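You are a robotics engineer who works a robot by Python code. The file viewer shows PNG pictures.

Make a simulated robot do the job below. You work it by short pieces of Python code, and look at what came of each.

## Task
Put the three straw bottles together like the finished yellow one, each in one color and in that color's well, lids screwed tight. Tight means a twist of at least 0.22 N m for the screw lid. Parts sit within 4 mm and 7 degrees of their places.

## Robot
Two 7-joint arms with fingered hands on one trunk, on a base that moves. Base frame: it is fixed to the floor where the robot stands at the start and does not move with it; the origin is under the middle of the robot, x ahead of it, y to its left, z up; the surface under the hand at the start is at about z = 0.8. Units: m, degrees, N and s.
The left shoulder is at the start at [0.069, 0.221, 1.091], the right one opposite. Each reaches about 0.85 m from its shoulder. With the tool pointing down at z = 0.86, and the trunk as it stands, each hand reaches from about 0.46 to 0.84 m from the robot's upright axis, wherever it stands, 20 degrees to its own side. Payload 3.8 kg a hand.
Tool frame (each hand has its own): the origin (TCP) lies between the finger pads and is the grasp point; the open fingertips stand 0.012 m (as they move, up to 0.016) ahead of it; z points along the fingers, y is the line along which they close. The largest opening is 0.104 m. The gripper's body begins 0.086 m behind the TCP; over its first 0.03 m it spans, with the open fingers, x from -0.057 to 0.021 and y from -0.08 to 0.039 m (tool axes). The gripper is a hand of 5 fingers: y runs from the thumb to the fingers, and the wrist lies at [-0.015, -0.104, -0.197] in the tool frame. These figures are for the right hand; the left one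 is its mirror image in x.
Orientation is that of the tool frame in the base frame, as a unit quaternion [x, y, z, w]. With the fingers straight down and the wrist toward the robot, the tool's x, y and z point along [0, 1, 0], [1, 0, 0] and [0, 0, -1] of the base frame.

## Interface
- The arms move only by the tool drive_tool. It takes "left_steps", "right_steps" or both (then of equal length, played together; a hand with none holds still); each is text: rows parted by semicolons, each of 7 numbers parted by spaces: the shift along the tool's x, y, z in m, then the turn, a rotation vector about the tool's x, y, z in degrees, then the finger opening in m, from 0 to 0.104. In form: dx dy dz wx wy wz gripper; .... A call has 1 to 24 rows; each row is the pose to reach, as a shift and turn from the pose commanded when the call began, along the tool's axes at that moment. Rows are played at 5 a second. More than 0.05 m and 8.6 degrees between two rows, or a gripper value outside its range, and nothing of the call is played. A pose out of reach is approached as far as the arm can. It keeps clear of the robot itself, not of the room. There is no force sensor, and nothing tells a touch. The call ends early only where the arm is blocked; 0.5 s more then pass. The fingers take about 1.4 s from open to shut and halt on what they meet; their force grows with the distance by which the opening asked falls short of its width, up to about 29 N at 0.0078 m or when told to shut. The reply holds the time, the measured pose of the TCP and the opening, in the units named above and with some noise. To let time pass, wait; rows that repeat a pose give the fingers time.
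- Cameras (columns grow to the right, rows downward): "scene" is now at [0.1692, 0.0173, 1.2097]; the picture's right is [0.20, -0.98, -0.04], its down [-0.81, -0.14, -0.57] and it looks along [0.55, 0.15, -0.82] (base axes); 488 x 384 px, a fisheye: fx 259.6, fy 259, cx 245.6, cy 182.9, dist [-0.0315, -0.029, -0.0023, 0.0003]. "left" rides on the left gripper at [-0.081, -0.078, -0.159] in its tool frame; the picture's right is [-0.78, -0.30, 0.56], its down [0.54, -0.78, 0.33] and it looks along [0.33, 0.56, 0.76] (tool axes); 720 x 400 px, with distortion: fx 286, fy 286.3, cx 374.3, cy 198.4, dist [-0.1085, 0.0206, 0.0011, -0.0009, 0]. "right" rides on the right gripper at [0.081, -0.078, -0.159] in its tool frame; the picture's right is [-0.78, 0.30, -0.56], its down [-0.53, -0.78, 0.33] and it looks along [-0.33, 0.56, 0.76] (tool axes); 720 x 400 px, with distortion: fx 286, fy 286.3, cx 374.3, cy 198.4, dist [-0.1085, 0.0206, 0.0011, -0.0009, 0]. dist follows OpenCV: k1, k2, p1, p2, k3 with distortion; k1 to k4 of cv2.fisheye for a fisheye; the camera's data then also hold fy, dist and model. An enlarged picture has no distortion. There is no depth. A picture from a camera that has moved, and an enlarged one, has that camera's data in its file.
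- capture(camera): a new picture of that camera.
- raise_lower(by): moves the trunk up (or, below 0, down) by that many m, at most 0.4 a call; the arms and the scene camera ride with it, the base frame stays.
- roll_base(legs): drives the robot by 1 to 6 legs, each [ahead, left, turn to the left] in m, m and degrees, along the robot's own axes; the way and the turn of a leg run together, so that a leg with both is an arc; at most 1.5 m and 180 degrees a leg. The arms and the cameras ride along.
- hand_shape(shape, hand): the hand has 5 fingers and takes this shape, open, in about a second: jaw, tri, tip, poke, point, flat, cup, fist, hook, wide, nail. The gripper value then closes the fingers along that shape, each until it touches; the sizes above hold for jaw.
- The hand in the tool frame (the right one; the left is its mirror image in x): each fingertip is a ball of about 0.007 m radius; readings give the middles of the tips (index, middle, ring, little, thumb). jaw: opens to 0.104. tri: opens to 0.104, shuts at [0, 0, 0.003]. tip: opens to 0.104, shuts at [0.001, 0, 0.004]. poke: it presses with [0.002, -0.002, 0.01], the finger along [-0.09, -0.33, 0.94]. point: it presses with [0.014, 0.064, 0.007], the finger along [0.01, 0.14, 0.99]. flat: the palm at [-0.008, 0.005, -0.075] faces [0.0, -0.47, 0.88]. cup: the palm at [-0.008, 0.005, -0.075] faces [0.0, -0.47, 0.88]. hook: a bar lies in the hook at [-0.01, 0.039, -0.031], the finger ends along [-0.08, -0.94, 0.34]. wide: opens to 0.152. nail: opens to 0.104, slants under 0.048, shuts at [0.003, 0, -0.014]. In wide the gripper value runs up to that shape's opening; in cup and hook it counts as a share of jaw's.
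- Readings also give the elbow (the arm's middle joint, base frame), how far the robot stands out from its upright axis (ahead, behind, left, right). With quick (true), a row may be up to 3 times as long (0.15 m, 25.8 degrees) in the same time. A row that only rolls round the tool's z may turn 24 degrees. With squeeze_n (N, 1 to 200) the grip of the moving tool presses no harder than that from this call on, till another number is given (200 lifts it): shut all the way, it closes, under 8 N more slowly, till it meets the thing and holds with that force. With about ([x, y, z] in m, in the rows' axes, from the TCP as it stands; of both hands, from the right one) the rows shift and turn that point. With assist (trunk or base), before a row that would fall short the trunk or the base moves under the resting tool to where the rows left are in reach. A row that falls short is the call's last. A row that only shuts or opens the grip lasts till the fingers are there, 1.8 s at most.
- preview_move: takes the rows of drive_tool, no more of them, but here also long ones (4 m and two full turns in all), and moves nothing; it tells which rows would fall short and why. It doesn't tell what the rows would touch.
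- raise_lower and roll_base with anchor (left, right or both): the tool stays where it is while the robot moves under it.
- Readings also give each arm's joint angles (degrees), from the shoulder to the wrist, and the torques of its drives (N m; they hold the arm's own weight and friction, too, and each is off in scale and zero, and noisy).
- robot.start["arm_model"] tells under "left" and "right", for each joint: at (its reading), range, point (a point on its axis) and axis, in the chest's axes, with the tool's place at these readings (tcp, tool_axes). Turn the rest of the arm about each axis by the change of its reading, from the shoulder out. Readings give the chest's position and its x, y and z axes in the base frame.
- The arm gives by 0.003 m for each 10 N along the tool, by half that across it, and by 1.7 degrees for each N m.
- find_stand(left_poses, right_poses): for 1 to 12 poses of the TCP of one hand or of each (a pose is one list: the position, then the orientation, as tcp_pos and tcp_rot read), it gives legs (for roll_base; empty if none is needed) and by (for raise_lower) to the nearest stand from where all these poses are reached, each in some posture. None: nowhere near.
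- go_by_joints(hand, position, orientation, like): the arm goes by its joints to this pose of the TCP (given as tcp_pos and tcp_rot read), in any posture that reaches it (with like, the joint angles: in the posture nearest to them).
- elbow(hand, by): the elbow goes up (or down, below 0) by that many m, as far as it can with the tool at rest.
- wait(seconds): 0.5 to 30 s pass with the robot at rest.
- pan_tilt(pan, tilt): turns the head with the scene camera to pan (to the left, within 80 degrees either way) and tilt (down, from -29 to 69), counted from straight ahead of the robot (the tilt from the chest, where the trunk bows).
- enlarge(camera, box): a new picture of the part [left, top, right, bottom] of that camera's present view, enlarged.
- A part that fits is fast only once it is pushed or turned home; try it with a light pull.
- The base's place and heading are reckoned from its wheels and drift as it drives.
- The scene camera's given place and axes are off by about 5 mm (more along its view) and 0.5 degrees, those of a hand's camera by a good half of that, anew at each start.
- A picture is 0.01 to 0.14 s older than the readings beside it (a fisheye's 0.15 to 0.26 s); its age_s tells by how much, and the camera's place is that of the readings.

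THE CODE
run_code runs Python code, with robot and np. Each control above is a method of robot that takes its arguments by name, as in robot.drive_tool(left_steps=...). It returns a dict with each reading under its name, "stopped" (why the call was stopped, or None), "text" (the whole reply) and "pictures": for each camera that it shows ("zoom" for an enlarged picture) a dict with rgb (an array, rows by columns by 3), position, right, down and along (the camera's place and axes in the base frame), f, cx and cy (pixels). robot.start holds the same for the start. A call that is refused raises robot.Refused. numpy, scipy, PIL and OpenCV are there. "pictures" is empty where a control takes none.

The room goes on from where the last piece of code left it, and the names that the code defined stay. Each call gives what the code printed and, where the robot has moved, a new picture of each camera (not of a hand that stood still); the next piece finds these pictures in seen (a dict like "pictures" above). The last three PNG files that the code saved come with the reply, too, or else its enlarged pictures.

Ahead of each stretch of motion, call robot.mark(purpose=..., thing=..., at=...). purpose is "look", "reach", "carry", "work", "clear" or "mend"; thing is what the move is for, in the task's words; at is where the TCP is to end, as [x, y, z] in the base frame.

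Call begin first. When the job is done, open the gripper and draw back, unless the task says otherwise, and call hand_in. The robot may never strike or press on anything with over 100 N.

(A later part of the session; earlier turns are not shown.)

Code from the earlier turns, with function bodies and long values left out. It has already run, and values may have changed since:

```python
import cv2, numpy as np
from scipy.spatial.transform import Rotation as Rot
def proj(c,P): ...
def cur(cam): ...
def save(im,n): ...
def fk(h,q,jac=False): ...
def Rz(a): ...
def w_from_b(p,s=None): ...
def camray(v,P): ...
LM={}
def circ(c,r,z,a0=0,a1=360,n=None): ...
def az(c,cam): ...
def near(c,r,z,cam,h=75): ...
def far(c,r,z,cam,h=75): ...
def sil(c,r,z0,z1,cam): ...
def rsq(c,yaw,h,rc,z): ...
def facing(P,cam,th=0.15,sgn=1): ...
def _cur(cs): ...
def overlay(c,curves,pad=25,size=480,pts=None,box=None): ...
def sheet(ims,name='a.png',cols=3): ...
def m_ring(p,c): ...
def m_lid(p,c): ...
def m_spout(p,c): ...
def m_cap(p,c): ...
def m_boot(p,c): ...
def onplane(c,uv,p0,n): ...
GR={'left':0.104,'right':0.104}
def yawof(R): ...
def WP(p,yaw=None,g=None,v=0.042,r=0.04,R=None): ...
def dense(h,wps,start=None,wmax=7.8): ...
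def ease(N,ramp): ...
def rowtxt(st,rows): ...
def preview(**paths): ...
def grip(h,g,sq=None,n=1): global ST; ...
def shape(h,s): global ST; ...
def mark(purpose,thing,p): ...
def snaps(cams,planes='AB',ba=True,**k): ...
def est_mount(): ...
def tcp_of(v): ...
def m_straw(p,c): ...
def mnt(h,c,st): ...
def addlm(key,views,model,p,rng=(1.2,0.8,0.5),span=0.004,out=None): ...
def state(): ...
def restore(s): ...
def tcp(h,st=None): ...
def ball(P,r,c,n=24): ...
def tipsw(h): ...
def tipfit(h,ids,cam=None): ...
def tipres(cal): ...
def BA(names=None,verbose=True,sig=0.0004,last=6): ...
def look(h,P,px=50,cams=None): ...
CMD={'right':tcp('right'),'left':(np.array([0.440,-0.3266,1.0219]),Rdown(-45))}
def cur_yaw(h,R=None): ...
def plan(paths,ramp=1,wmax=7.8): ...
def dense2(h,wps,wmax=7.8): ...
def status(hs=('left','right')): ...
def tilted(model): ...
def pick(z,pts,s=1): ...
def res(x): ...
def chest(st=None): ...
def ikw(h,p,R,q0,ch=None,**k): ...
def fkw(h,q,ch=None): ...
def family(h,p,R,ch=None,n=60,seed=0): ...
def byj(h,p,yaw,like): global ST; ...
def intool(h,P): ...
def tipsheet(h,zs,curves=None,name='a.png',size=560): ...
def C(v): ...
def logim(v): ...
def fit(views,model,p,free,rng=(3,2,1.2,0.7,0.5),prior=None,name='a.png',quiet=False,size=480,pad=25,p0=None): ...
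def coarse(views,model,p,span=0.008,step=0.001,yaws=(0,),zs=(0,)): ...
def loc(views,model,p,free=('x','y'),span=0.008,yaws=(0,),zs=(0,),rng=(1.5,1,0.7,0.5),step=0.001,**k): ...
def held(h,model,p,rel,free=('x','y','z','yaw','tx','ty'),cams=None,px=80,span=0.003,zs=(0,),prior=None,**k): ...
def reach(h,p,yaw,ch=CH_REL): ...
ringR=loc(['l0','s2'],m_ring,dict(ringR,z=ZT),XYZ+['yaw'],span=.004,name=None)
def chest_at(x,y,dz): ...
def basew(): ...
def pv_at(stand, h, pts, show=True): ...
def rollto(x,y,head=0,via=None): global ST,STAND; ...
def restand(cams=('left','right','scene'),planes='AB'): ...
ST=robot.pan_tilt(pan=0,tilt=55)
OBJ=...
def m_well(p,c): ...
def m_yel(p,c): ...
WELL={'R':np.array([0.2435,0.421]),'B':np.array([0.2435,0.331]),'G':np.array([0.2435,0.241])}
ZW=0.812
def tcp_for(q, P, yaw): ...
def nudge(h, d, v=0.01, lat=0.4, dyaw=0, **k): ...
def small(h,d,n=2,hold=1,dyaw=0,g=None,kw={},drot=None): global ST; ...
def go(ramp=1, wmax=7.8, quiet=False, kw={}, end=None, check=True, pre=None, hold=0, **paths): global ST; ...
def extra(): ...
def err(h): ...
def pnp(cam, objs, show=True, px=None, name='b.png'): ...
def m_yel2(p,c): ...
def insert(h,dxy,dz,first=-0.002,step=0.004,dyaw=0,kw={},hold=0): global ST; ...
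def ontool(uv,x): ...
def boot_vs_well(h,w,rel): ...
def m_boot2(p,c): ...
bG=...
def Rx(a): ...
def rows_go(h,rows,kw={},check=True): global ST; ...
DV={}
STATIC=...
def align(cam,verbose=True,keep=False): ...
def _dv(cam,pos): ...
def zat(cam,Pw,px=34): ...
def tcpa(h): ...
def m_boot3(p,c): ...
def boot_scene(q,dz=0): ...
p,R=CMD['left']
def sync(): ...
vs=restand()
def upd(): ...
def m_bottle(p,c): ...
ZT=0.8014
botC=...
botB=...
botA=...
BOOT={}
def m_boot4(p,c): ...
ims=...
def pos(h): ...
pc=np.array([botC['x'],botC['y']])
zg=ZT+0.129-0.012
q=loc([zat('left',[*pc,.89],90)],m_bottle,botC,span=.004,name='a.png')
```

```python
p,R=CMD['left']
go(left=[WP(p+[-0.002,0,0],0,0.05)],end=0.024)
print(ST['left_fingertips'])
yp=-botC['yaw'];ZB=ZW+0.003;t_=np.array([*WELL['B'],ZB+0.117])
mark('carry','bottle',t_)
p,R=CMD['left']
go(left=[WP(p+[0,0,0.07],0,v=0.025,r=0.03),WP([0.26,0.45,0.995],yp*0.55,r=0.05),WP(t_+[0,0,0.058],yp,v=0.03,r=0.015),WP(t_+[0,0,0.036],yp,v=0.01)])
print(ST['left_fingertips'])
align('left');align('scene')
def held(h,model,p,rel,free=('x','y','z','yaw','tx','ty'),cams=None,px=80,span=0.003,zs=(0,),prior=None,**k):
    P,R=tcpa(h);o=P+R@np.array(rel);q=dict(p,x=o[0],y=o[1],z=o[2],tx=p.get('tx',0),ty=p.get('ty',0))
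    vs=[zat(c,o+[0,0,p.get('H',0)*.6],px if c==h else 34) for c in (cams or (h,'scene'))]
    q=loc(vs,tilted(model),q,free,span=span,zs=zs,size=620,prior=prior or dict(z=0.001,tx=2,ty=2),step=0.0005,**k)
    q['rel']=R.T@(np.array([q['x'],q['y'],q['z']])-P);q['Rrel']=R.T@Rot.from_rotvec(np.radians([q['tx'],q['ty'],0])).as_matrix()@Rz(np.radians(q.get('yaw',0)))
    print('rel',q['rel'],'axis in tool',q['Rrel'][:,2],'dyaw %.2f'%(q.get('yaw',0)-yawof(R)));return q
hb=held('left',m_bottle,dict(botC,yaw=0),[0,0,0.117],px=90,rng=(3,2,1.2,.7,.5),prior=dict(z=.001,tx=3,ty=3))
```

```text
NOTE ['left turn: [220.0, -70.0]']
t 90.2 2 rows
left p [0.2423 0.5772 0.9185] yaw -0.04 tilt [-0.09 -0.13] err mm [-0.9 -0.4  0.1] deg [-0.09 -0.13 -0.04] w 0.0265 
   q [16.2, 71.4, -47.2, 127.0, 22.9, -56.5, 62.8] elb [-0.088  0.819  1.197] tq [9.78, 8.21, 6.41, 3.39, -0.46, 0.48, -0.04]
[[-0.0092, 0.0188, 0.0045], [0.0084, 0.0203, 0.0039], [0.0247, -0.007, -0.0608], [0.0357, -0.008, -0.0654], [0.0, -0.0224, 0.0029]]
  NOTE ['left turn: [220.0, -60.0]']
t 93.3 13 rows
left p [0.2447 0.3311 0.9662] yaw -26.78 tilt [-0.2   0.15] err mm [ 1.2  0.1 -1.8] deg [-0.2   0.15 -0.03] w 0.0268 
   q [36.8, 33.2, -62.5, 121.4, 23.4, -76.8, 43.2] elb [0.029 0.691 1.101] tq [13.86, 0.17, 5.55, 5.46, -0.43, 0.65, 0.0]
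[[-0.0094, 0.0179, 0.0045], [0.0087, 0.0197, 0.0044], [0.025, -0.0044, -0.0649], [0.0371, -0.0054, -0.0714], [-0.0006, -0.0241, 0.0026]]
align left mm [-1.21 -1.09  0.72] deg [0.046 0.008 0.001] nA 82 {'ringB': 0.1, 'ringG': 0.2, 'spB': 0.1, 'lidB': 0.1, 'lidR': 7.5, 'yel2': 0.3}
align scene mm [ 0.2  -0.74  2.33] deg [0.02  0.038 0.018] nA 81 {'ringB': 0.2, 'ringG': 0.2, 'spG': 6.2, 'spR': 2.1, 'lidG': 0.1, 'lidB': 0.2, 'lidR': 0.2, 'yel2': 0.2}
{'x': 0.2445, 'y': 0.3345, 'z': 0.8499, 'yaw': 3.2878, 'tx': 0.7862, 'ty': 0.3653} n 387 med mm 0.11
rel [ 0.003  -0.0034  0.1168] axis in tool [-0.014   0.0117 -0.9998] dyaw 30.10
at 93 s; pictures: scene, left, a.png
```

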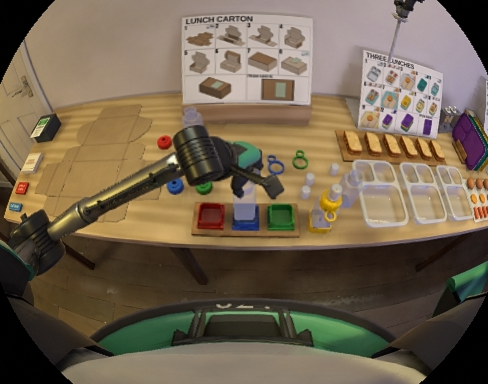

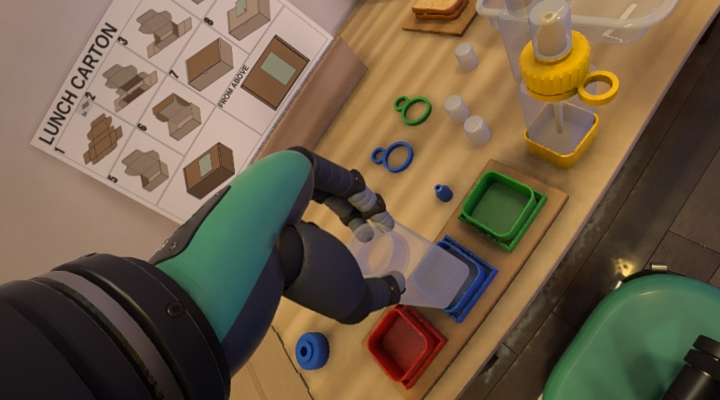

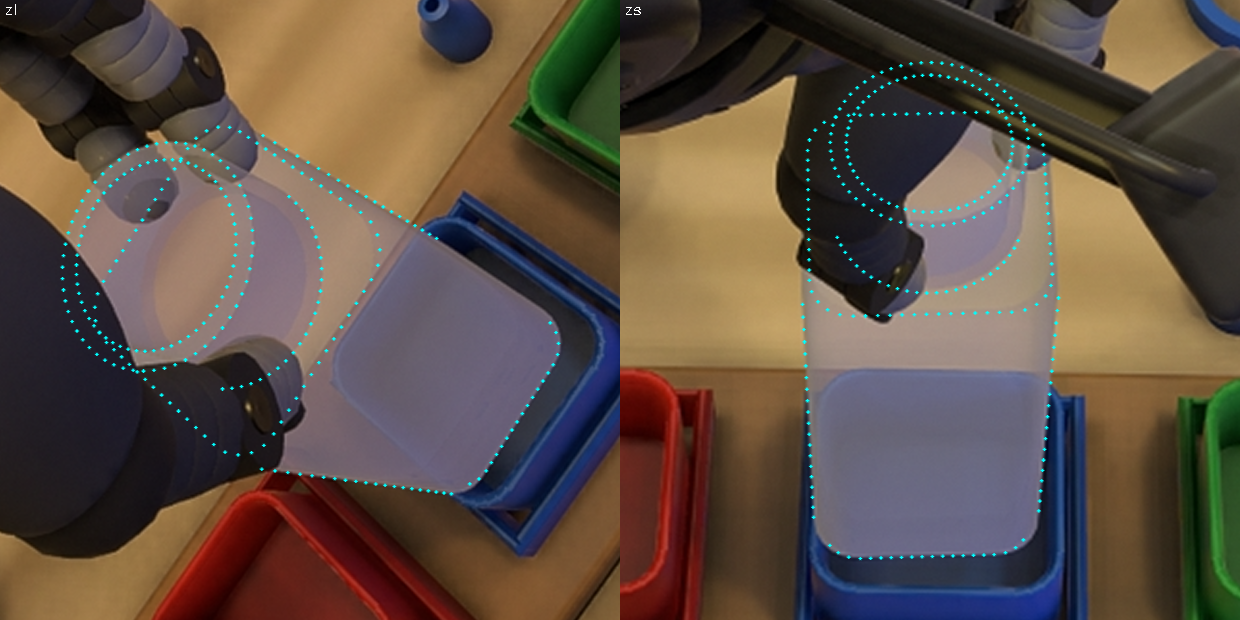

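```python
def score(views,model,p):
    S=0
    for v in views:
        c=C(v)
        if 'g' not in v:
            im=cv2.GaussianBlur(logim(v).astype(np.float32),(0,0),1.6);v['g']=(cv2.Sobel(im,-1,1,0),cv2.Sobel(im,-1,0,1))
        gx,gy=v['g']
        for P,m in _cur(model(p,c)):
            if not m.any():continue
            uv=proj(c,P);t=np.gradient(uv,axis=0);t/=np.linalg.norm(t,axis=1)[:,None]+1e-9;n=np.c_[-t[:,1],t[:,0]][m];u=uv[m].astype(np.float32)[None]
            ax=cv2.remap(gx,u[...,0],u[...,1],cv2.INTER_LINEAR)[0];ay=cv2.remap(gy,u[...,0],u[...,1],cv2.INTER_LINEAR)[0]
            a=np.linalg.norm(ax*n[:,:1]+ay*n[:,1:],axis=1);b=np.linalg.norm(ay*n[:,:1]-ax*n[:,1:],axis=1)
            S+=np.sqrt(np.clip(a-2*b,0,30)).sum()
    return S
def tiltsearch(views,model,q,span=3.5,step=0.35):
    g=np.arange(-span,span+1e-6,step)
    return max((dict(q,tx=q['tx']+a,ty=q['ty']+b) for a in g for b in g),key=lambda p:score(views,model,p))
def bottle_pose(h,q):
    o=np.array([q['x'],q['y'],q['z']+.07]);vv=[zat(h,o,90),zat('scene',o)]
    q=tiltsearch(vv,tilted(m_bottle),q)
    q=fit(vv,tilted(m_bottle),q,['x','y','z','yaw','tx','ty'],rng=(1,.7,.5),size=620,prior=dict(z=.001));return q
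hb=bottle_pose('left',hb)
```

```text
{'x': 0.2446, 'y': 0.3345, 'z': 0.85, 'yaw': 3.3185, 'tx': 0.8086, 'ty': 0.34} n 383 med mm 0.10
at 93 s; pictures: a.png
```

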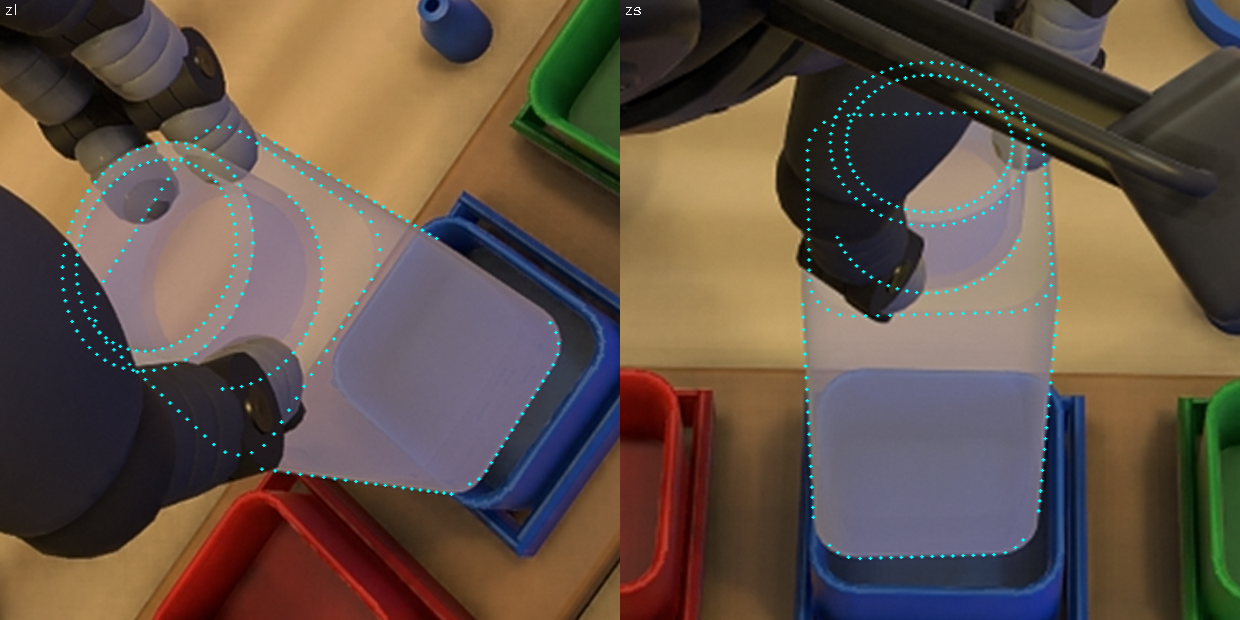

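```python
def Rq(q): return Rot.from_rotvec(np.radians([q.get('tx',0),q.get('ty',0),0])).as_matrix()
def retarget(h,q,P,yaw=None,gain=1.0,level=1.0):
    # commanded pose that brings the held thing q to P, upright and (if given) at that yaw
    o=np.array([q['x'],q['y'],q['z']]);Q=Rot.from_rotvec(-level*np.radians([q.get('tx',0),q.get('ty',0),0])).as_matrix()
    if yaw is not None:Q=Rz(np.radians(yaw-q['yaw']))@Q
    p,R=CMD[h];d=np.array(P)-o;d[:2]*=gain
    return o+d+Q@(p-o),Q@R
def place(h,q,P,z1,yaw=None,n1=2,step=0.004,gain=0.85,level=1.0,kw={},hold=0):
    # line up at height z1 (of the thing's origin), then go straight down to P
    p1,R1=retarget(h,q,[P[0],P[1],z1],yaw,gain,level);p0,R0=CMD[h];rv=Rot.from_matrix(R1@R0.T).as_rotvec()
    rows=[(p0+(p1-p0)*t,Rot.from_rotvec(rv*t).as_matrix()@R0,GR[h]) for t in np.arange(1,n1+1)/n1]
    n=int(np.ceil(abs(P[2]-z1)/step-1e-9))
    rows+=[(p1+[0,0,(P[2]-z1)*t],R1,GR[h]) for t in (np.arange(1,n+1)/max(n,1))]
    rows+=[rows[-1]]*hold
    rows_go(h,rows,kw)
place('left',hb,[0.244,0.3313,0.829],0.8465,yaw=0)
align('left',False);align('scene',False)
hb=held('left',m_bottle,dict(botC,yaw=0,z0=0.016),hb['rel'],px=90,rng=(2,1.2,.7,.5),prior=dict(z=.001,tx=3,ty=3))
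```

```text
NOTE ['left turn: [210.0, -80.0]']
t 95.0 read [0.2435 0.3304 0.946 ]
left p [0.2413 0.3309 0.9467] yaw -29.95 tilt [-0.74 -0.32] err mm [-0.9  0.9 -0.3] deg [ 0.08 -0.03  0.12] w 0.0268 
   q [35.2, 34.5, -63.5, 120.0, 23.1, -71.4, 40.4] elb [0.022 0.693 1.097] tq [13.55, 0.48, 5.56, 4.88, -0.38, 0.77, -0.11]
{'x': 0.2444, 'y': 0.3315, 'z': 0.8302, 'yaw': -0.9246, 'tx': -0.4699, 'ty': -0.4301} n 323 med mm 0.08
rel [ 0.0021 -0.0021  0.1168] axis in tool [-0.0051  0.0005 -1.    ] dyaw 29.16
at 95 s; pictures: scene, left, a.png
```

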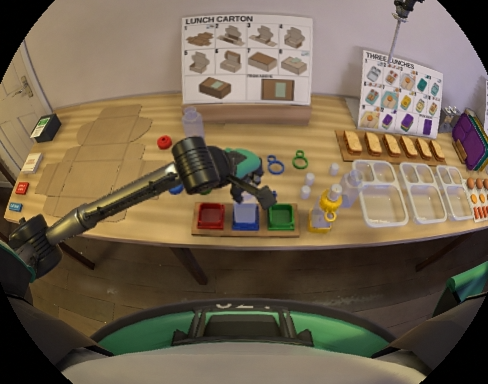

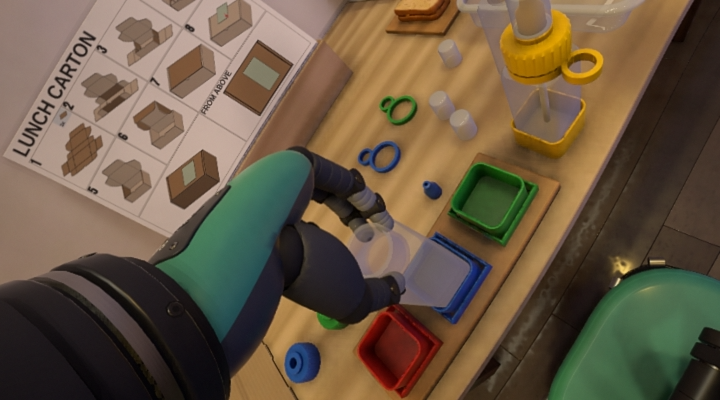

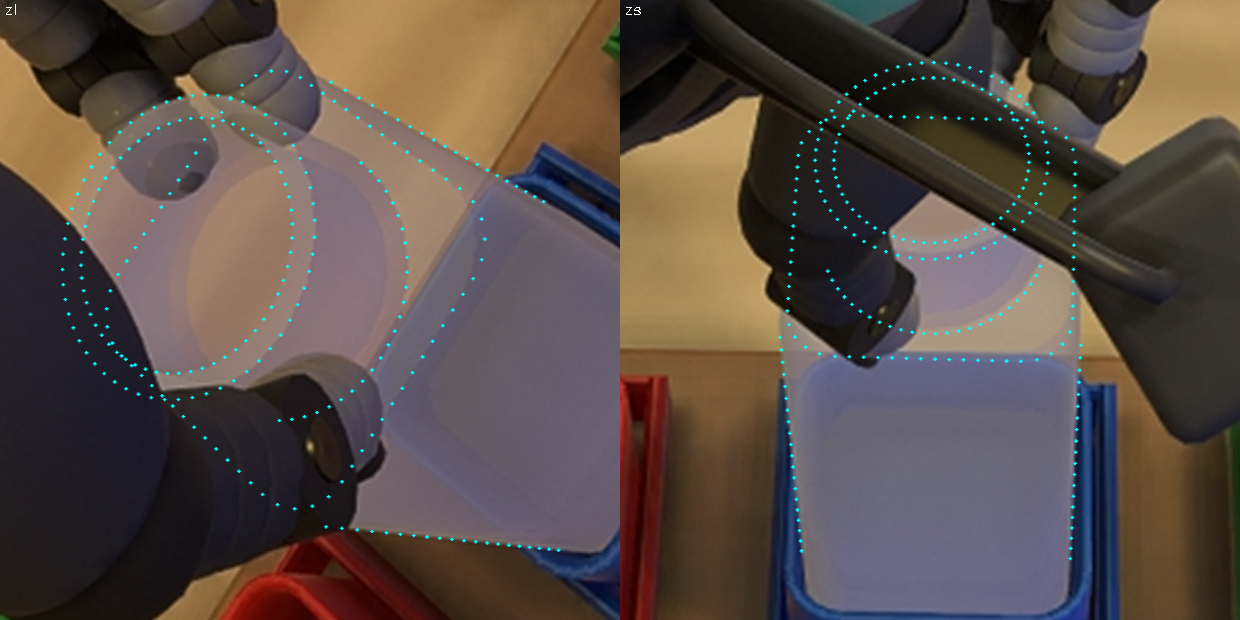

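```python
def tq(h): return np.array(ST[h+'_joint torques'],float)
def wrench(h,t0,full=False):
    # force (world) that the hand puts on things, from the change of the drive torques
    cp,cR=chest();p,R,J,pts=fk(h,np.array(ST[h+'_joint angles']),True);J=np.vstack([cR@J[:3],cR@J[3:]])
    sg=np.array([.7,.7,.5,.5,.08,.08,.06]);A=J.T/sg[:,None];b=(tq(h)-t0)/sg
    pri=np.diag([1/6,1/6,1/60,1/.15,1/.15,1/(1 if full else .1)])
    x=np.linalg.lstsq(np.vstack([A,pri]),np.r_[b,np.zeros(6)],rcond=None)[0];print('F',np.round(x[:3],1),'M',np.round(x[3:],2));return x
t0=tq('left');mark('work','bottle',[0.2437,0.331,0.932])
small('left',[0,0,-0.0152-0.007],n=6,hold=1)
wrench('left',t0);print(ST['left_fingertips'])
align('left',False);align('scene',False)
hb=held('left',m_bottle,dict(botC,yaw=0,z0=0.032),hb['rel'],px=90,rng=(2,1.2,.7,.5),prior=dict(z=.004,tx=3,ty=3),zs=(-.002,0,.002,.004))
```

```text
NOTE ['left turn: [210.0, -90.0]']
t 96.9 read [0.2436 0.3286 0.933 ]
left p [0.2427 0.329  0.9338] yaw -30.10 tilt [-0.8 -0.2] err mm [ 0.5 -1.   8.9] deg [ 0.03  0.09 -0.03] w 0.0277 
   q [34.1, 34.1, -64.1, 118.1, 21.8, -69.3, 40.2] elb [0.017 0.691 1.094] tq [6.3, 3.59, 1.69, 0.62, 0.04, -0.46, -0.24]
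F [  1.2  -0.1 -15.2] M [-0.03 -0.1   0.03]
[[-0.0094, 0.0179, 0.0045], [0.0087, 0.0197, 0.0044], [0.025, -0.0044, -0.0649], [0.0371, -0.0054, -0.0714], [-0.0006, -0.0241, 0.0026]]
{'x': 0.2452, 'y': 0.3318, 'z': 0.8166, 'yaw': -0.5058, 'tx': 0.2518, 'ty': -0.394} n 366 med mm 0.09
rel [ 0.004  -0.0027  0.1167] axis in tool [-0.0172  0.0078 -0.9998] dyaw 29.65
at 97 s; pictures: scene, left, a.png
```

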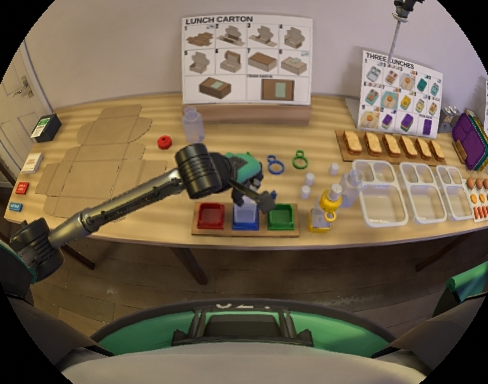

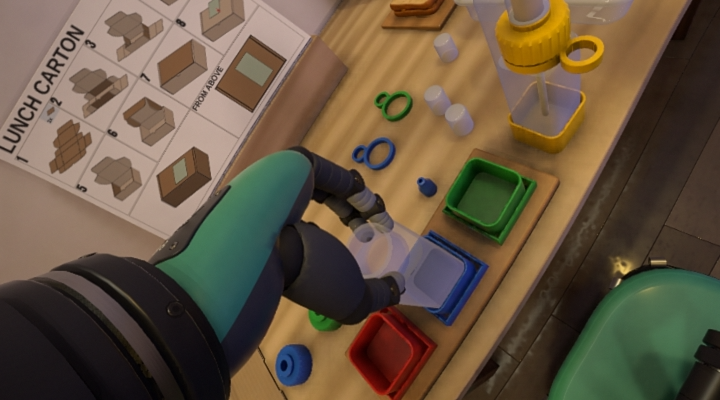

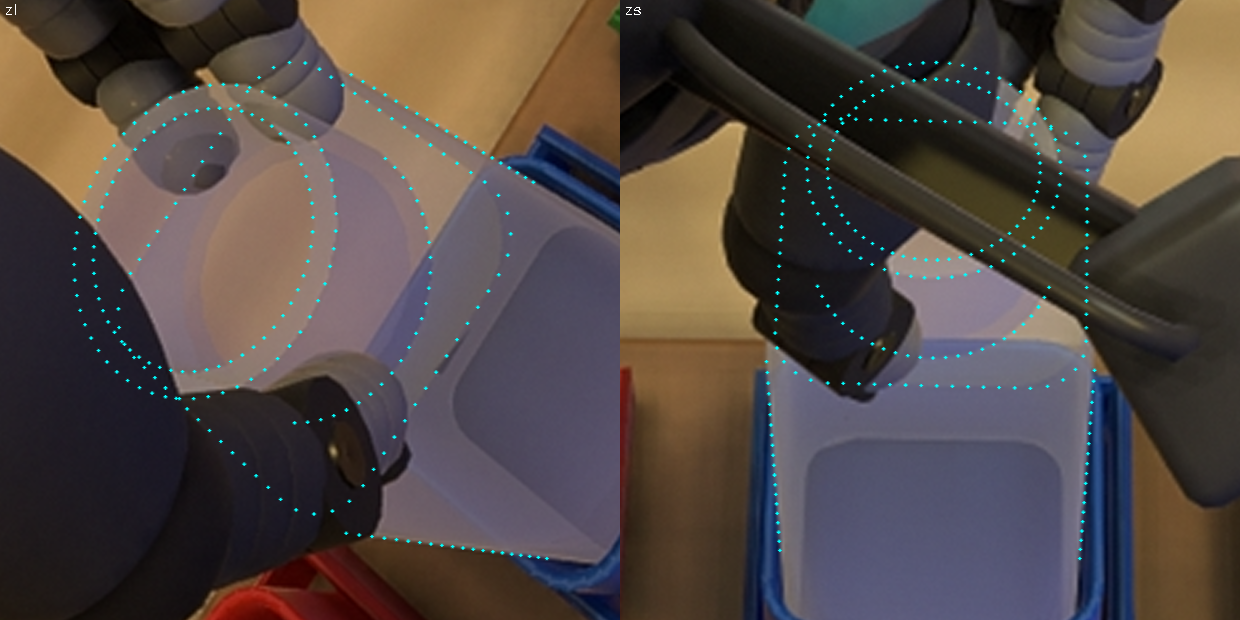

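```python
b0=zat('left',[*WELL['B'],.83],50);s0=zat('scene',[.215,.331,.83])
small('left',[0,0,0.0135],n=3,hold=0);wrench('left',t0)
b1=zat('left',[*WELL['B'],.83],50);s1=zat('scene',[.215,.331,.83])
save(np.vstack([b0['rgb'][:390,:700],b1['rgb'][:390,:700]]),'a.png');save(np.hstack([s0['rgb'][:470,:470],s1['rgb'][:470,:470]]),'b.png')
```

```text
NOTE ['left turn: [210.0, -70.0]']
t 98.0 read [0.2424 0.3302 0.9377]
left p [0.2402 0.3315 0.9375] yaw -29.91 tilt [-0.64 -0.25] err mm [-2.   1.5 -0.8] deg [0.19 0.05 0.17] w 0.0277 
   q [34.2, 34.3, -63.8, 119.2, 21.9, -70.4, 40.4] elb [0.019 0.692 1.095] tq [14.1, -0.47, 5.78, 5.32, -0.37, 0.69, -0.04]
F [-0.8  0.6  1.9] M [0.01 0.03 0.06]
at 98 s; pictures: scene, left, a.png, b.png
```

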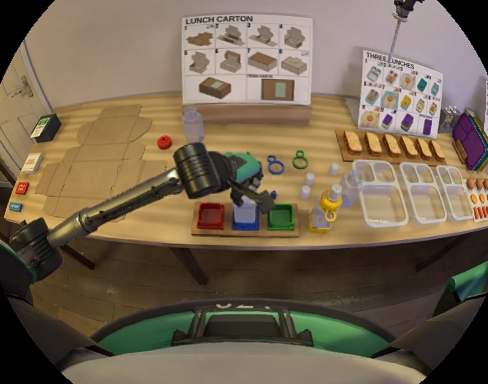

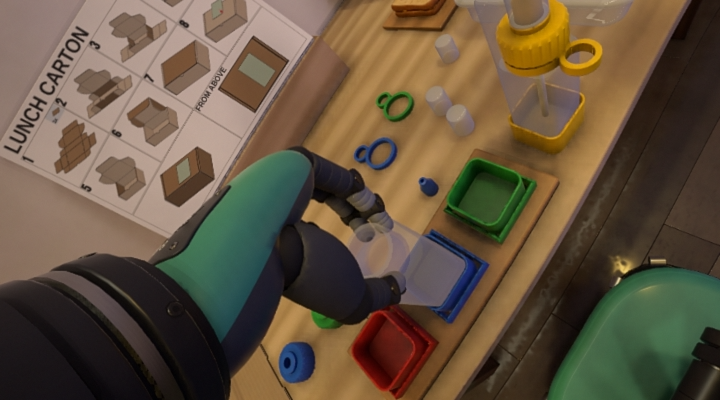

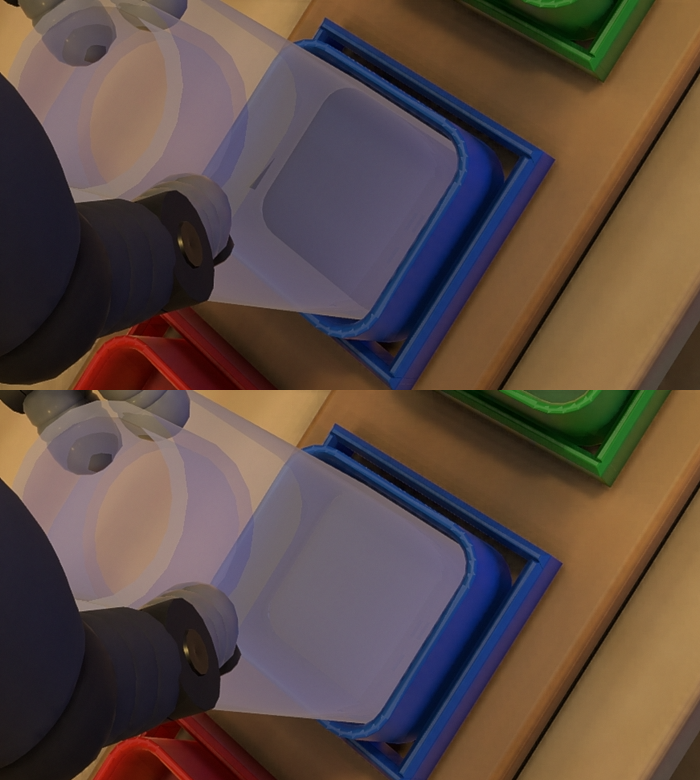

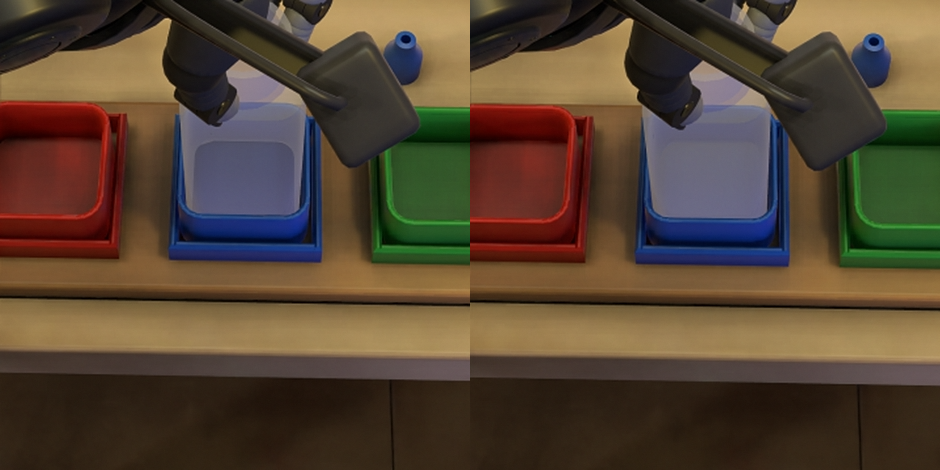

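```python
small('left',[0.001,-0.0003,-0.0135-0.005],n=5,hold=1);wrench('left',t0);print(ST['left_fingertips'])
b0=zat('left',[*WELL['B'],.83],50);zpress=tcp('left')[0][2]
small('left',[0,0,zpress+0.004-CMD['left'][0][2]],n=4,hold=0);wrench('left',t0)
b1=zat('left',[*WELL['B'],.83],50)
save(np.vstack([b0['rgb'][:390,:700],b1['rgb'][:390,:700]]),'a.png')
```

```text
NOTE ['left turn: [210.0, -90.0]']
t 99.5 read [0.2433 0.3286 0.9329]
left p [0.242  0.3298 0.9316] yaw -30.22 tilt [-0.86 -0.29] err mm [-1.2  0.1 11.8] deg [-0.03  0.   -0.15] w 0.0283 
   q [33.9, 33.9, -63.9, 117.9, 21.8, -69.1, 39.9] elb [0.02  0.693 1.094] tq [1.8, 4.45, -0.7, -2.24, 0.22, -1.4, -0.47]
F [  1.8   0.1 -24.5] M [ 0.07 -0.19 -0.  ]
[[-0.0091, 0.0179, 0.0044], [0.0089, 0.0199, 0.0046], [0.025, -0.0044, -0.0649], [0.0371, -0.0054, -0.0714], [0.0007, -0.0224, 0.0019]]
  NOTE ['left turn: [210.0, -70.0]']
t 101.0 read [0.2415 0.3302 0.9361]
left p [0.2418 0.3313 0.9359] yaw -29.91 tilt [-0.72 -0.19] err mm [-1.4  1.6  0.3] deg [0.1  0.1  0.16] w 0.027 
   q [33.8, 34.2, -63.6, 118.9, 21.7, -70.1, 40.1] elb [0.018 0.696 1.094] tq [13.45, 0.0, 5.47, 5.0, -0.44, 0.74, -0.1]
F [-0.   0.   0.1] M [ 0.02 -0.02  0.02]
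at 101 s; pictures: scene, a.png
```

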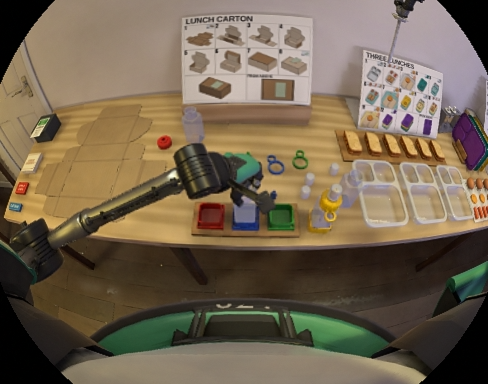

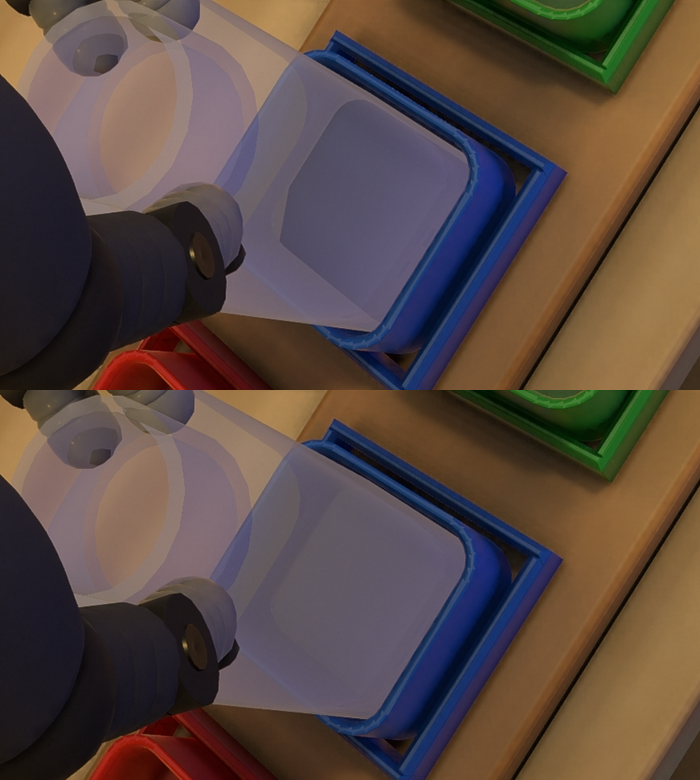

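```python
mark('carry','bottle',[0.2437,0.331,0.932])
small('left',[0.0005,-0.0005,-0.0035],n=1,hold=0)
pbB=np.array([botB['x'],botB['y']]);p,R=CMD['left'];y0=10
mark('reach','bottle',[*pbB,zg])
go(pre={'left':0.062},left=[WP(p+[0,0,0.05],-30,v=0.025,r=0.025),WP([pbB[0]-0.04,pbB[1]-0.02,0.985],y0,r=0.04),WP([*pbB,0.95],y0,v=0.022,r=0.01),WP([*pbB,zg],y0,v=0.014)])
q=loc([zat('left',[*pbB,.89],90)],m_bottle,botB,span=.004,name=None);print(intool('left',[q['x'],q['y'],ZT+.129]),pos('left'))
align('scene')
BOT={}
BOT['B']=loc([zat('scene',[*WELL['B'],.9]),zat('right',[*WELL['B'],.9],45)],tilted(m_bottle),dict(botC,x=.2437,y=.331,z=.8155,yaw=0,z0=.032),['x','y','z','yaw'],span=.003,name=None)
sheet(q['_ims']+BOT['B']['_ims'])
```

```text
NOTE ['left turn: [210.0, -70.0]']
t 101.7 read [0.2425 0.3302 0.9331]
left p [0.241  0.3299 0.9336] yaw -30.12 tilt [-0.78 -0.46] err mm [-2.7  0.7  1.5] deg [ 0.05 -0.17 -0.05] w 0.0275 
   q [33.6, 34.1, -63.8, 118.5, 21.5, -69.6, 40.0] elb [0.017 0.692 1.092] tq [13.2, 0.29, 4.74, 4.61, -0.32, 0.26, -0.19]
  NOTE ['left turn: [40.0, -30.0]']
t 106.8 16 rows
left p [0.534  0.5037 0.9182] yaw 10.03 tilt [0.06 0.19] err mm [-1.8  1.8 -0.2] deg [0.06 0.19 0.03] w 0.0615 
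   q [56.9, 13.3, -50.1, 46.6, 23.7, -55.9, 38.9] elb [0.118 0.597 1.156] tq [25.4, -0.58, 3.78, 4.46, -0.24, 0.77, -0.15]
{'x': 0.5341, 'y': 0.5023} n 246 med mm 0.10
[-0.0015 -0.0001 -0.0122] [0.5346 0.5031 0.918 ]
align scene mm [ 0.77 -1.06  2.17] deg [0.007 0.024 0.041] nA 78 {'ringB': 0.1, 'ringG': 0.1, 'ringR': 0.0, 'spG': 0.1, 'spR': 0.1, 'spB': 0.1, 'lidG': 0.2, 'lidB': 0.4, 'lidR': 0.2, 'yel2': 0.2}
{'x': 0.2438, 'y': 0.3313, 'z': 0.8161, 'yaw': -0.8919} n 301 med mm 0.08
at 107 s; pictures: scene, left, a.png
```

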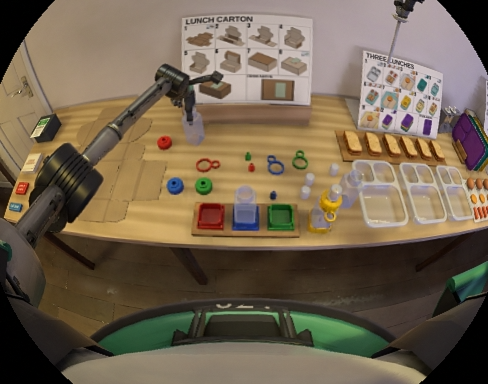

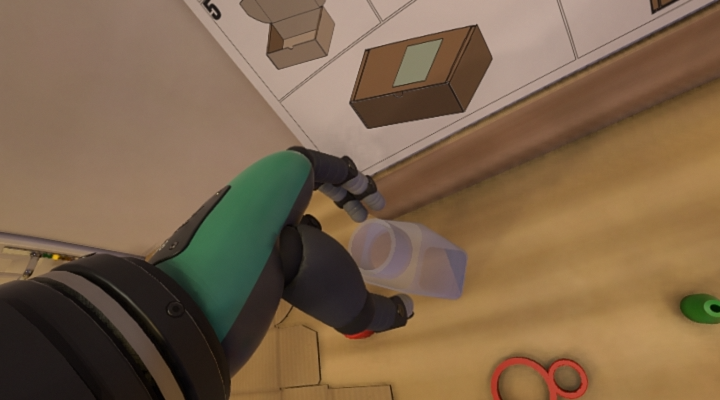

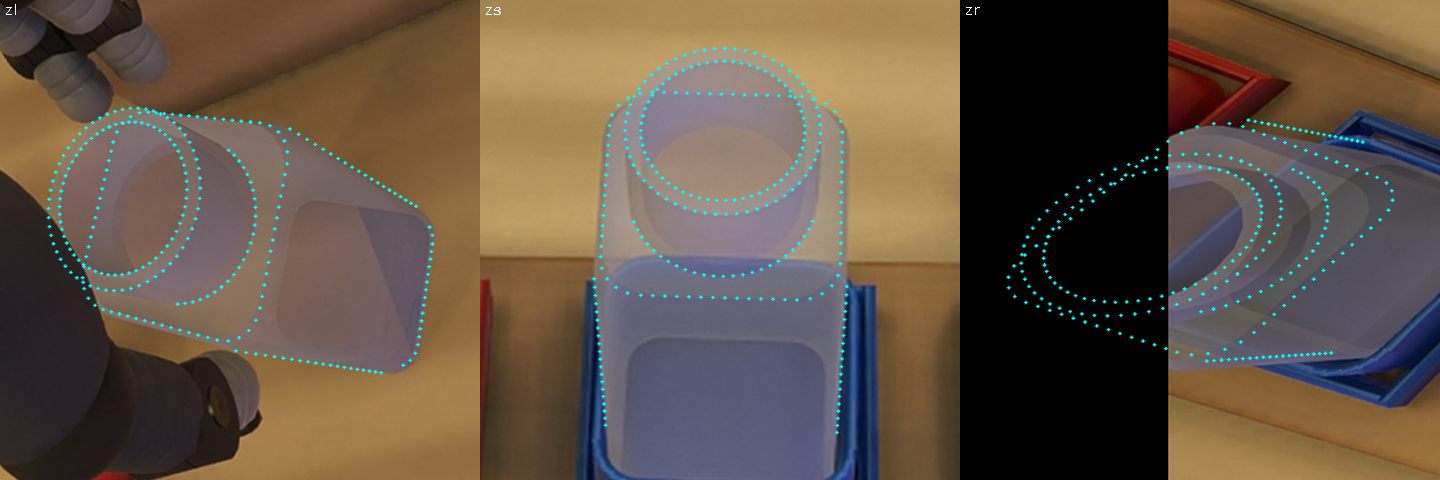

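```python
p,R=CMD['left']
go(left=[WP(p-0.0013*R[:,0],y0,0.05)],end=0.025)
print(ST['left_fingertips'])
yp=y0-botB['yaw']-2;t_=np.array([*WELL['R'],0.8158+0.117])
mark('carry','bottle',t_)
p,R=CMD['left']
go(left=[WP(p+[-0.005,0,0.06],y0-3,v=0.025,r=0.03),WP([0.36,0.45,0.985],yp*0.7,r=0.05),WP(t_+[0.003,0,0.052],yp,v=0.03,r=0.015),WP(t_+[0.001,-0.002,0.035],yp,v=0.01)])
print(ST['left_fingertips'])
align('left');align('scene')
hb=held('left',m_bottle,dict(botC,yaw=0),[0.001,-0.002,0.117],px=90,rng=(3,2,1.2,.7,.5),prior=dict(z=.001,tx=3,ty=3),span=.004)
```

```text
NOTE ['left turn: [40.0, -30.0]']
t 108.3 2 rows
left p [0.5359 0.5018 0.9176] yaw 10.00 tilt [0.13 0.08] err mm [-0.1  1.2 -0.8] deg [ 0.13  0.08 -0.  ] w 0.028 
   q [56.9, 13.0, -50.1, 46.3, 23.6, -55.7, 39.0] elb [0.118 0.597 1.158] tq [24.74, 0.36, 4.18, 5.19, -0.41, 0.65, -0.12]
[[-0.0097, 0.0204, 0.0035], [0.0098, 0.021, 0.0034], [0.0249, -0.007, -0.0601], [0.0365, -0.007, -0.066], [0.0001, -0.0227, 0.0019]]
  NOTE ['left turn: [180.0, -90.0]']
t 111.4 14 rows
left p [0.2463 0.4198 0.9655] yaw -55.39 tilt [-0.19  0.04] err mm [ 1.8  0.8 -2.3] deg [-0.19  0.04  0.15] w 0.029 
   q [33.6, 51.7, -51.9, 120.5, 57.8, -58.7, -1.6] elb [-0.015  0.765  1.145] tq [13.61, 3.58, 6.46, 4.08, 0.06, 0.94, -0.16]
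[[-0.0097, 0.0204, 0.0035], [0.0087, 0.0211, 0.0046], [0.0251, -0.004, -0.0664], [0.0373, -0.0046, -0.0706], [0.0006, -0.0242, 0.0035]]
align left mm [-1.82 -2.46  1.07] deg [ 0.021 -0.09   0.083] nA 69 {'ringB': 0.3, 'ringG': 0.2, 'ringR': 6.3, 'spG': 2.8, 'spR': 6.2, 'spB': 0.2, 'lidB': 0.1, 'lidR': 0.2, 'yel2': 0.2}
align scene mm [ 0.63 -0.61  2.09] deg [0.033 0.036 0.04 ] nA 81 {'ringB': 0.1, 'ringG': 0.1, 'ringR': 0.3, 'spG': 0.1, 'spR': 0.1, 'spB': 0.2, 'lidB': 0.3, 'yel2': 0.1}
{'x': 0.2465, 'y': 0.4191, 'z': 0.8499, 'yaw': -0.1611, 'tx': 0.2807, 'ty': 0.7141} n 356 med mm 0.09
rel [-0.0009 -0.0028  0.1168] axis in tool [ 0.007   0.014  -0.9999] dyaw 55.27
at 111 s; pictures: scene, left, a.png
```

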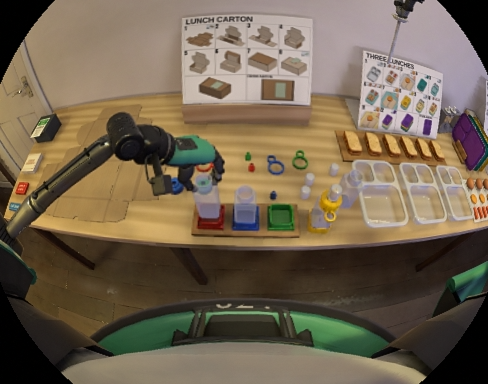

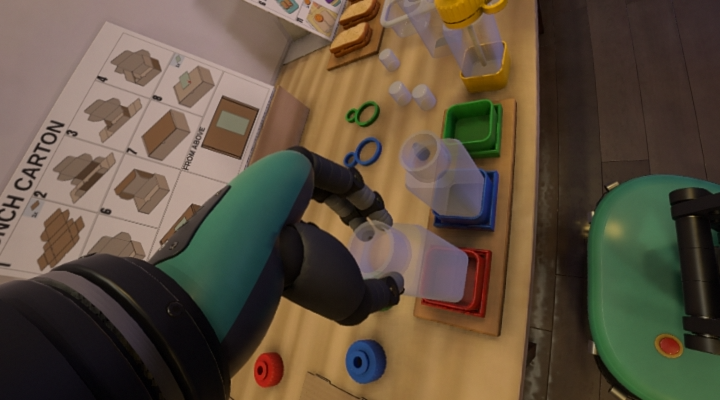

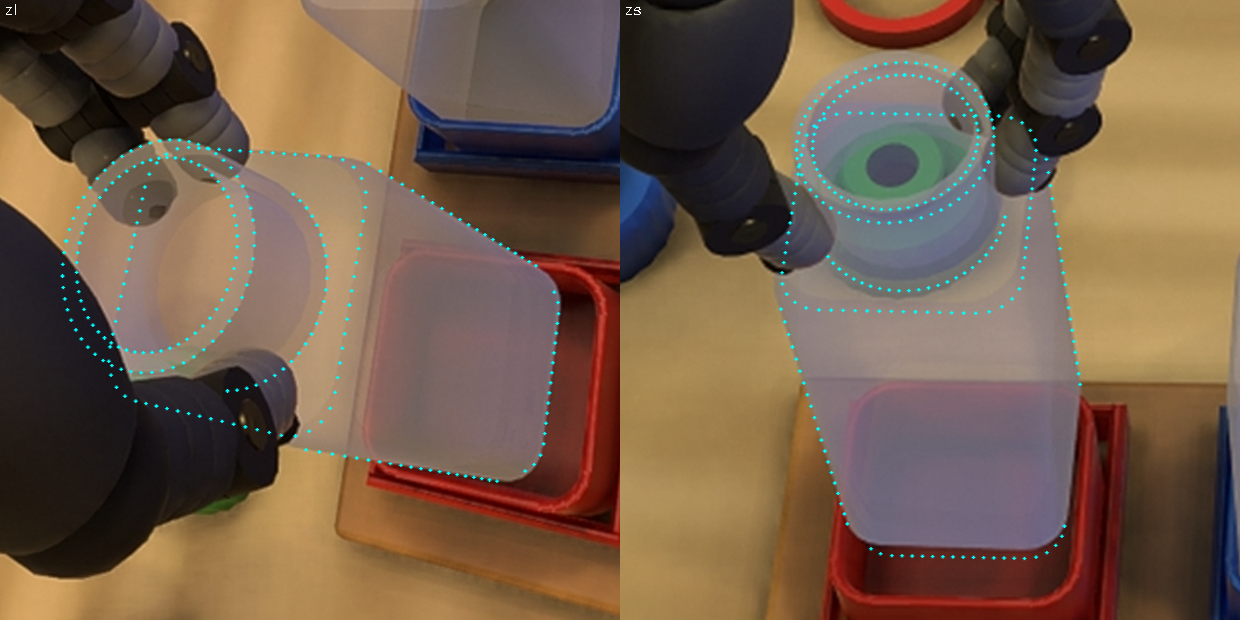

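```python
t0=tq('left');hb['x']+=0.0005
place('left',hb,[0.2435,0.421,0.8148],0.847,yaw=0,step=0.005);wrench('left',t0)
align('scene',False);align('left',False)
hb=held('left',m_bottle,dict(botC,yaw=0,z0=0.032),hb['rel'],px=90,rng=(2,1.2,.7,.5),prior=dict(z=.002,tx=3,ty=3))
```

```text
NOTE ['left turn: [190.0, -120.0]']
t 113.5 read [0.2412 0.421  0.9327]
left p [0.2414 0.4212 0.9336] yaw -55.31 tilt [-0.16 -0.61] err mm [1.3 0.  1. ] deg [0.12 0.1  0.07] w 0.029 
   q [30.0, 51.9, -53.5, 118.8, 54.4, -54.0, -2.8] elb [-0.022  0.765  1.14 ] tq [11.91, 3.48, 5.62, 3.94, -0.05, 0.62, -0.17]
F [-0.2 -0.1 -2.7] M [ 0.05 -0.04  0.03]
{'x': 0.2408, 'y': 0.4208, 'z': 0.8195, 'yaw': 0.1933, 'tx': -0.37, 'ty': 0.2405} n 382 med mm 0.10
rel [-0.0016 -0.0027  0.1145] axis in tool [ 0.013   0.0046 -0.9999] dyaw 55.57
at 113 s; pictures: scene, left, a.png
```

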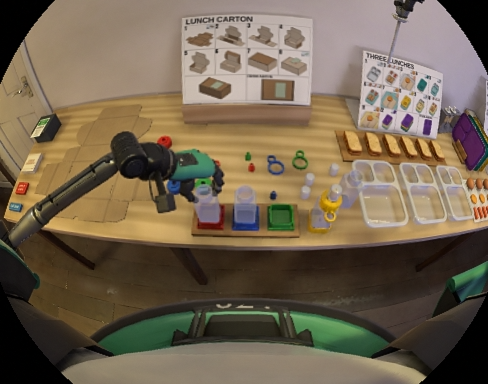

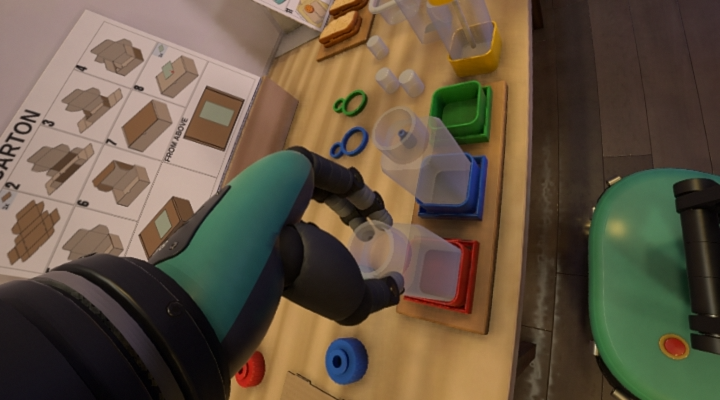

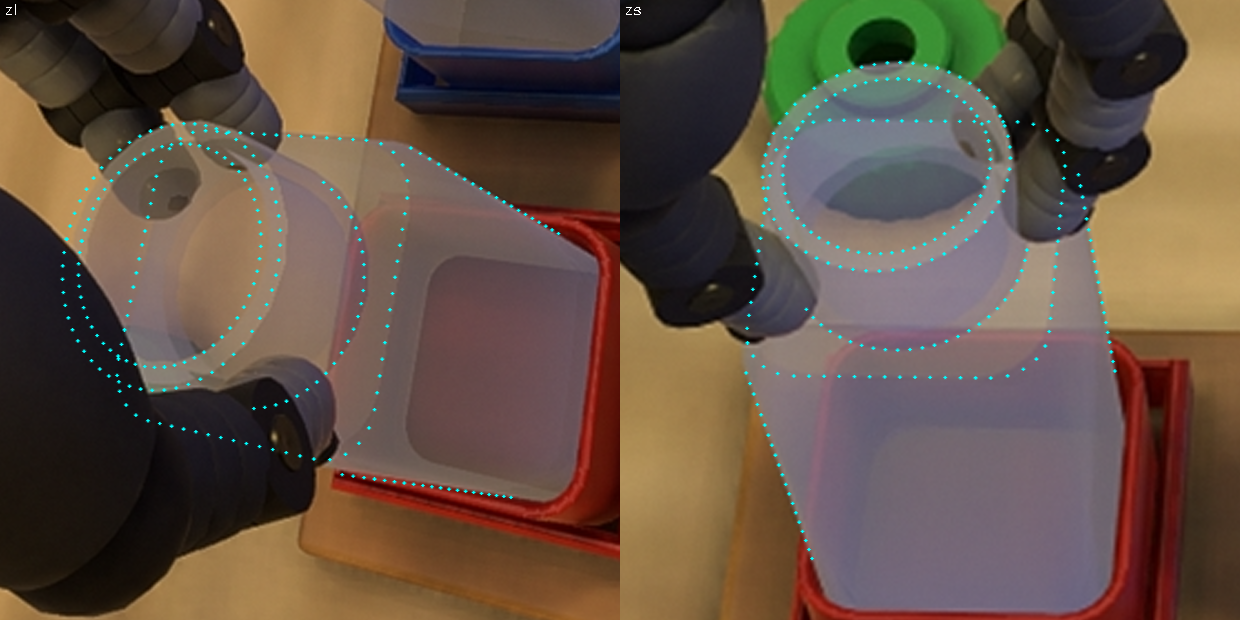

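```python
prr=np.array([ringR['x'],ringR['y']]);p,R=CMD['left'];y0=28
mark('reach','red ring',[*prr,0.815])
go(pre={'left':0.06},left=[WP(p+[0.002,0,0.045],-53,v=0.025,r=0.02),WP([0.33,0.45,0.98],-15,r=0.05),WP([*prr,0.88],y0,r=0.03),WP([*prr,0.828],y0,v=0.02)])
t0=tq('left');align('left');align('scene',False)
print(intool('left',[*prr,ZT]),tcpa('left')[0],ST['left_fingertips'])
q=loc([zat('left',[*prr,ZT],70)],m_ring,ringR,span=.003,name=None)
BOT['R']=loc([zat('scene',[*WELL['R'],.9])],tilted(m_bottle),dict(BOT['B'],y=.421),['x','y','yaw'],span=.003,name=None)
sheet(q['_ims']+BOT['R']['_ims'])
```

```text
NOTE ['left turn: [110.0, -50.0]']
t 118.2 16 rows
left p [0.422  0.4592 0.8257] yaw 27.86 tilt [0.15 0.07] err mm [-1.8 -0.8 -2.3] deg [ 0.15  0.07 -0.14] w 0.0601 
   q [37.7, 14.9, -52.9, 67.8, 1.6, -70.1, 73.2] elb [0.054 0.605 1.085] tq [18.75, -0.58, 3.89, 6.05, -0.59, 0.27, -0.01]
align left mm [-0.92 -0.99 -0.42] deg [ 0.006 -0.019  0.055] nA 0 {'ringR': 0.4, 'spG': 0.0, 'spR': 0.0, 'lidG': 0.1, 'lidB': 0.1, 'lidR': 4.4}
[-0.0002  0.002   0.0243] [0.4227 0.4597 0.827 ] [[-0.0093, 0.0367, 0.0034], [0.0092, 0.0368, 0.0041], [0.0252, -0.0069, -0.0546], [0.0368, -0.0073, -0.0621], [0.0001, -0.0379, 0.003]]
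{'x': 0.4237, 'y': 0.4599} n 257 med mm 0.15
{'x': 0.2429, 'y': 0.4204, 'yaw': -1.6708} n 244 med mm 0.08
at 118 s; pictures: scene, left, a.png
```

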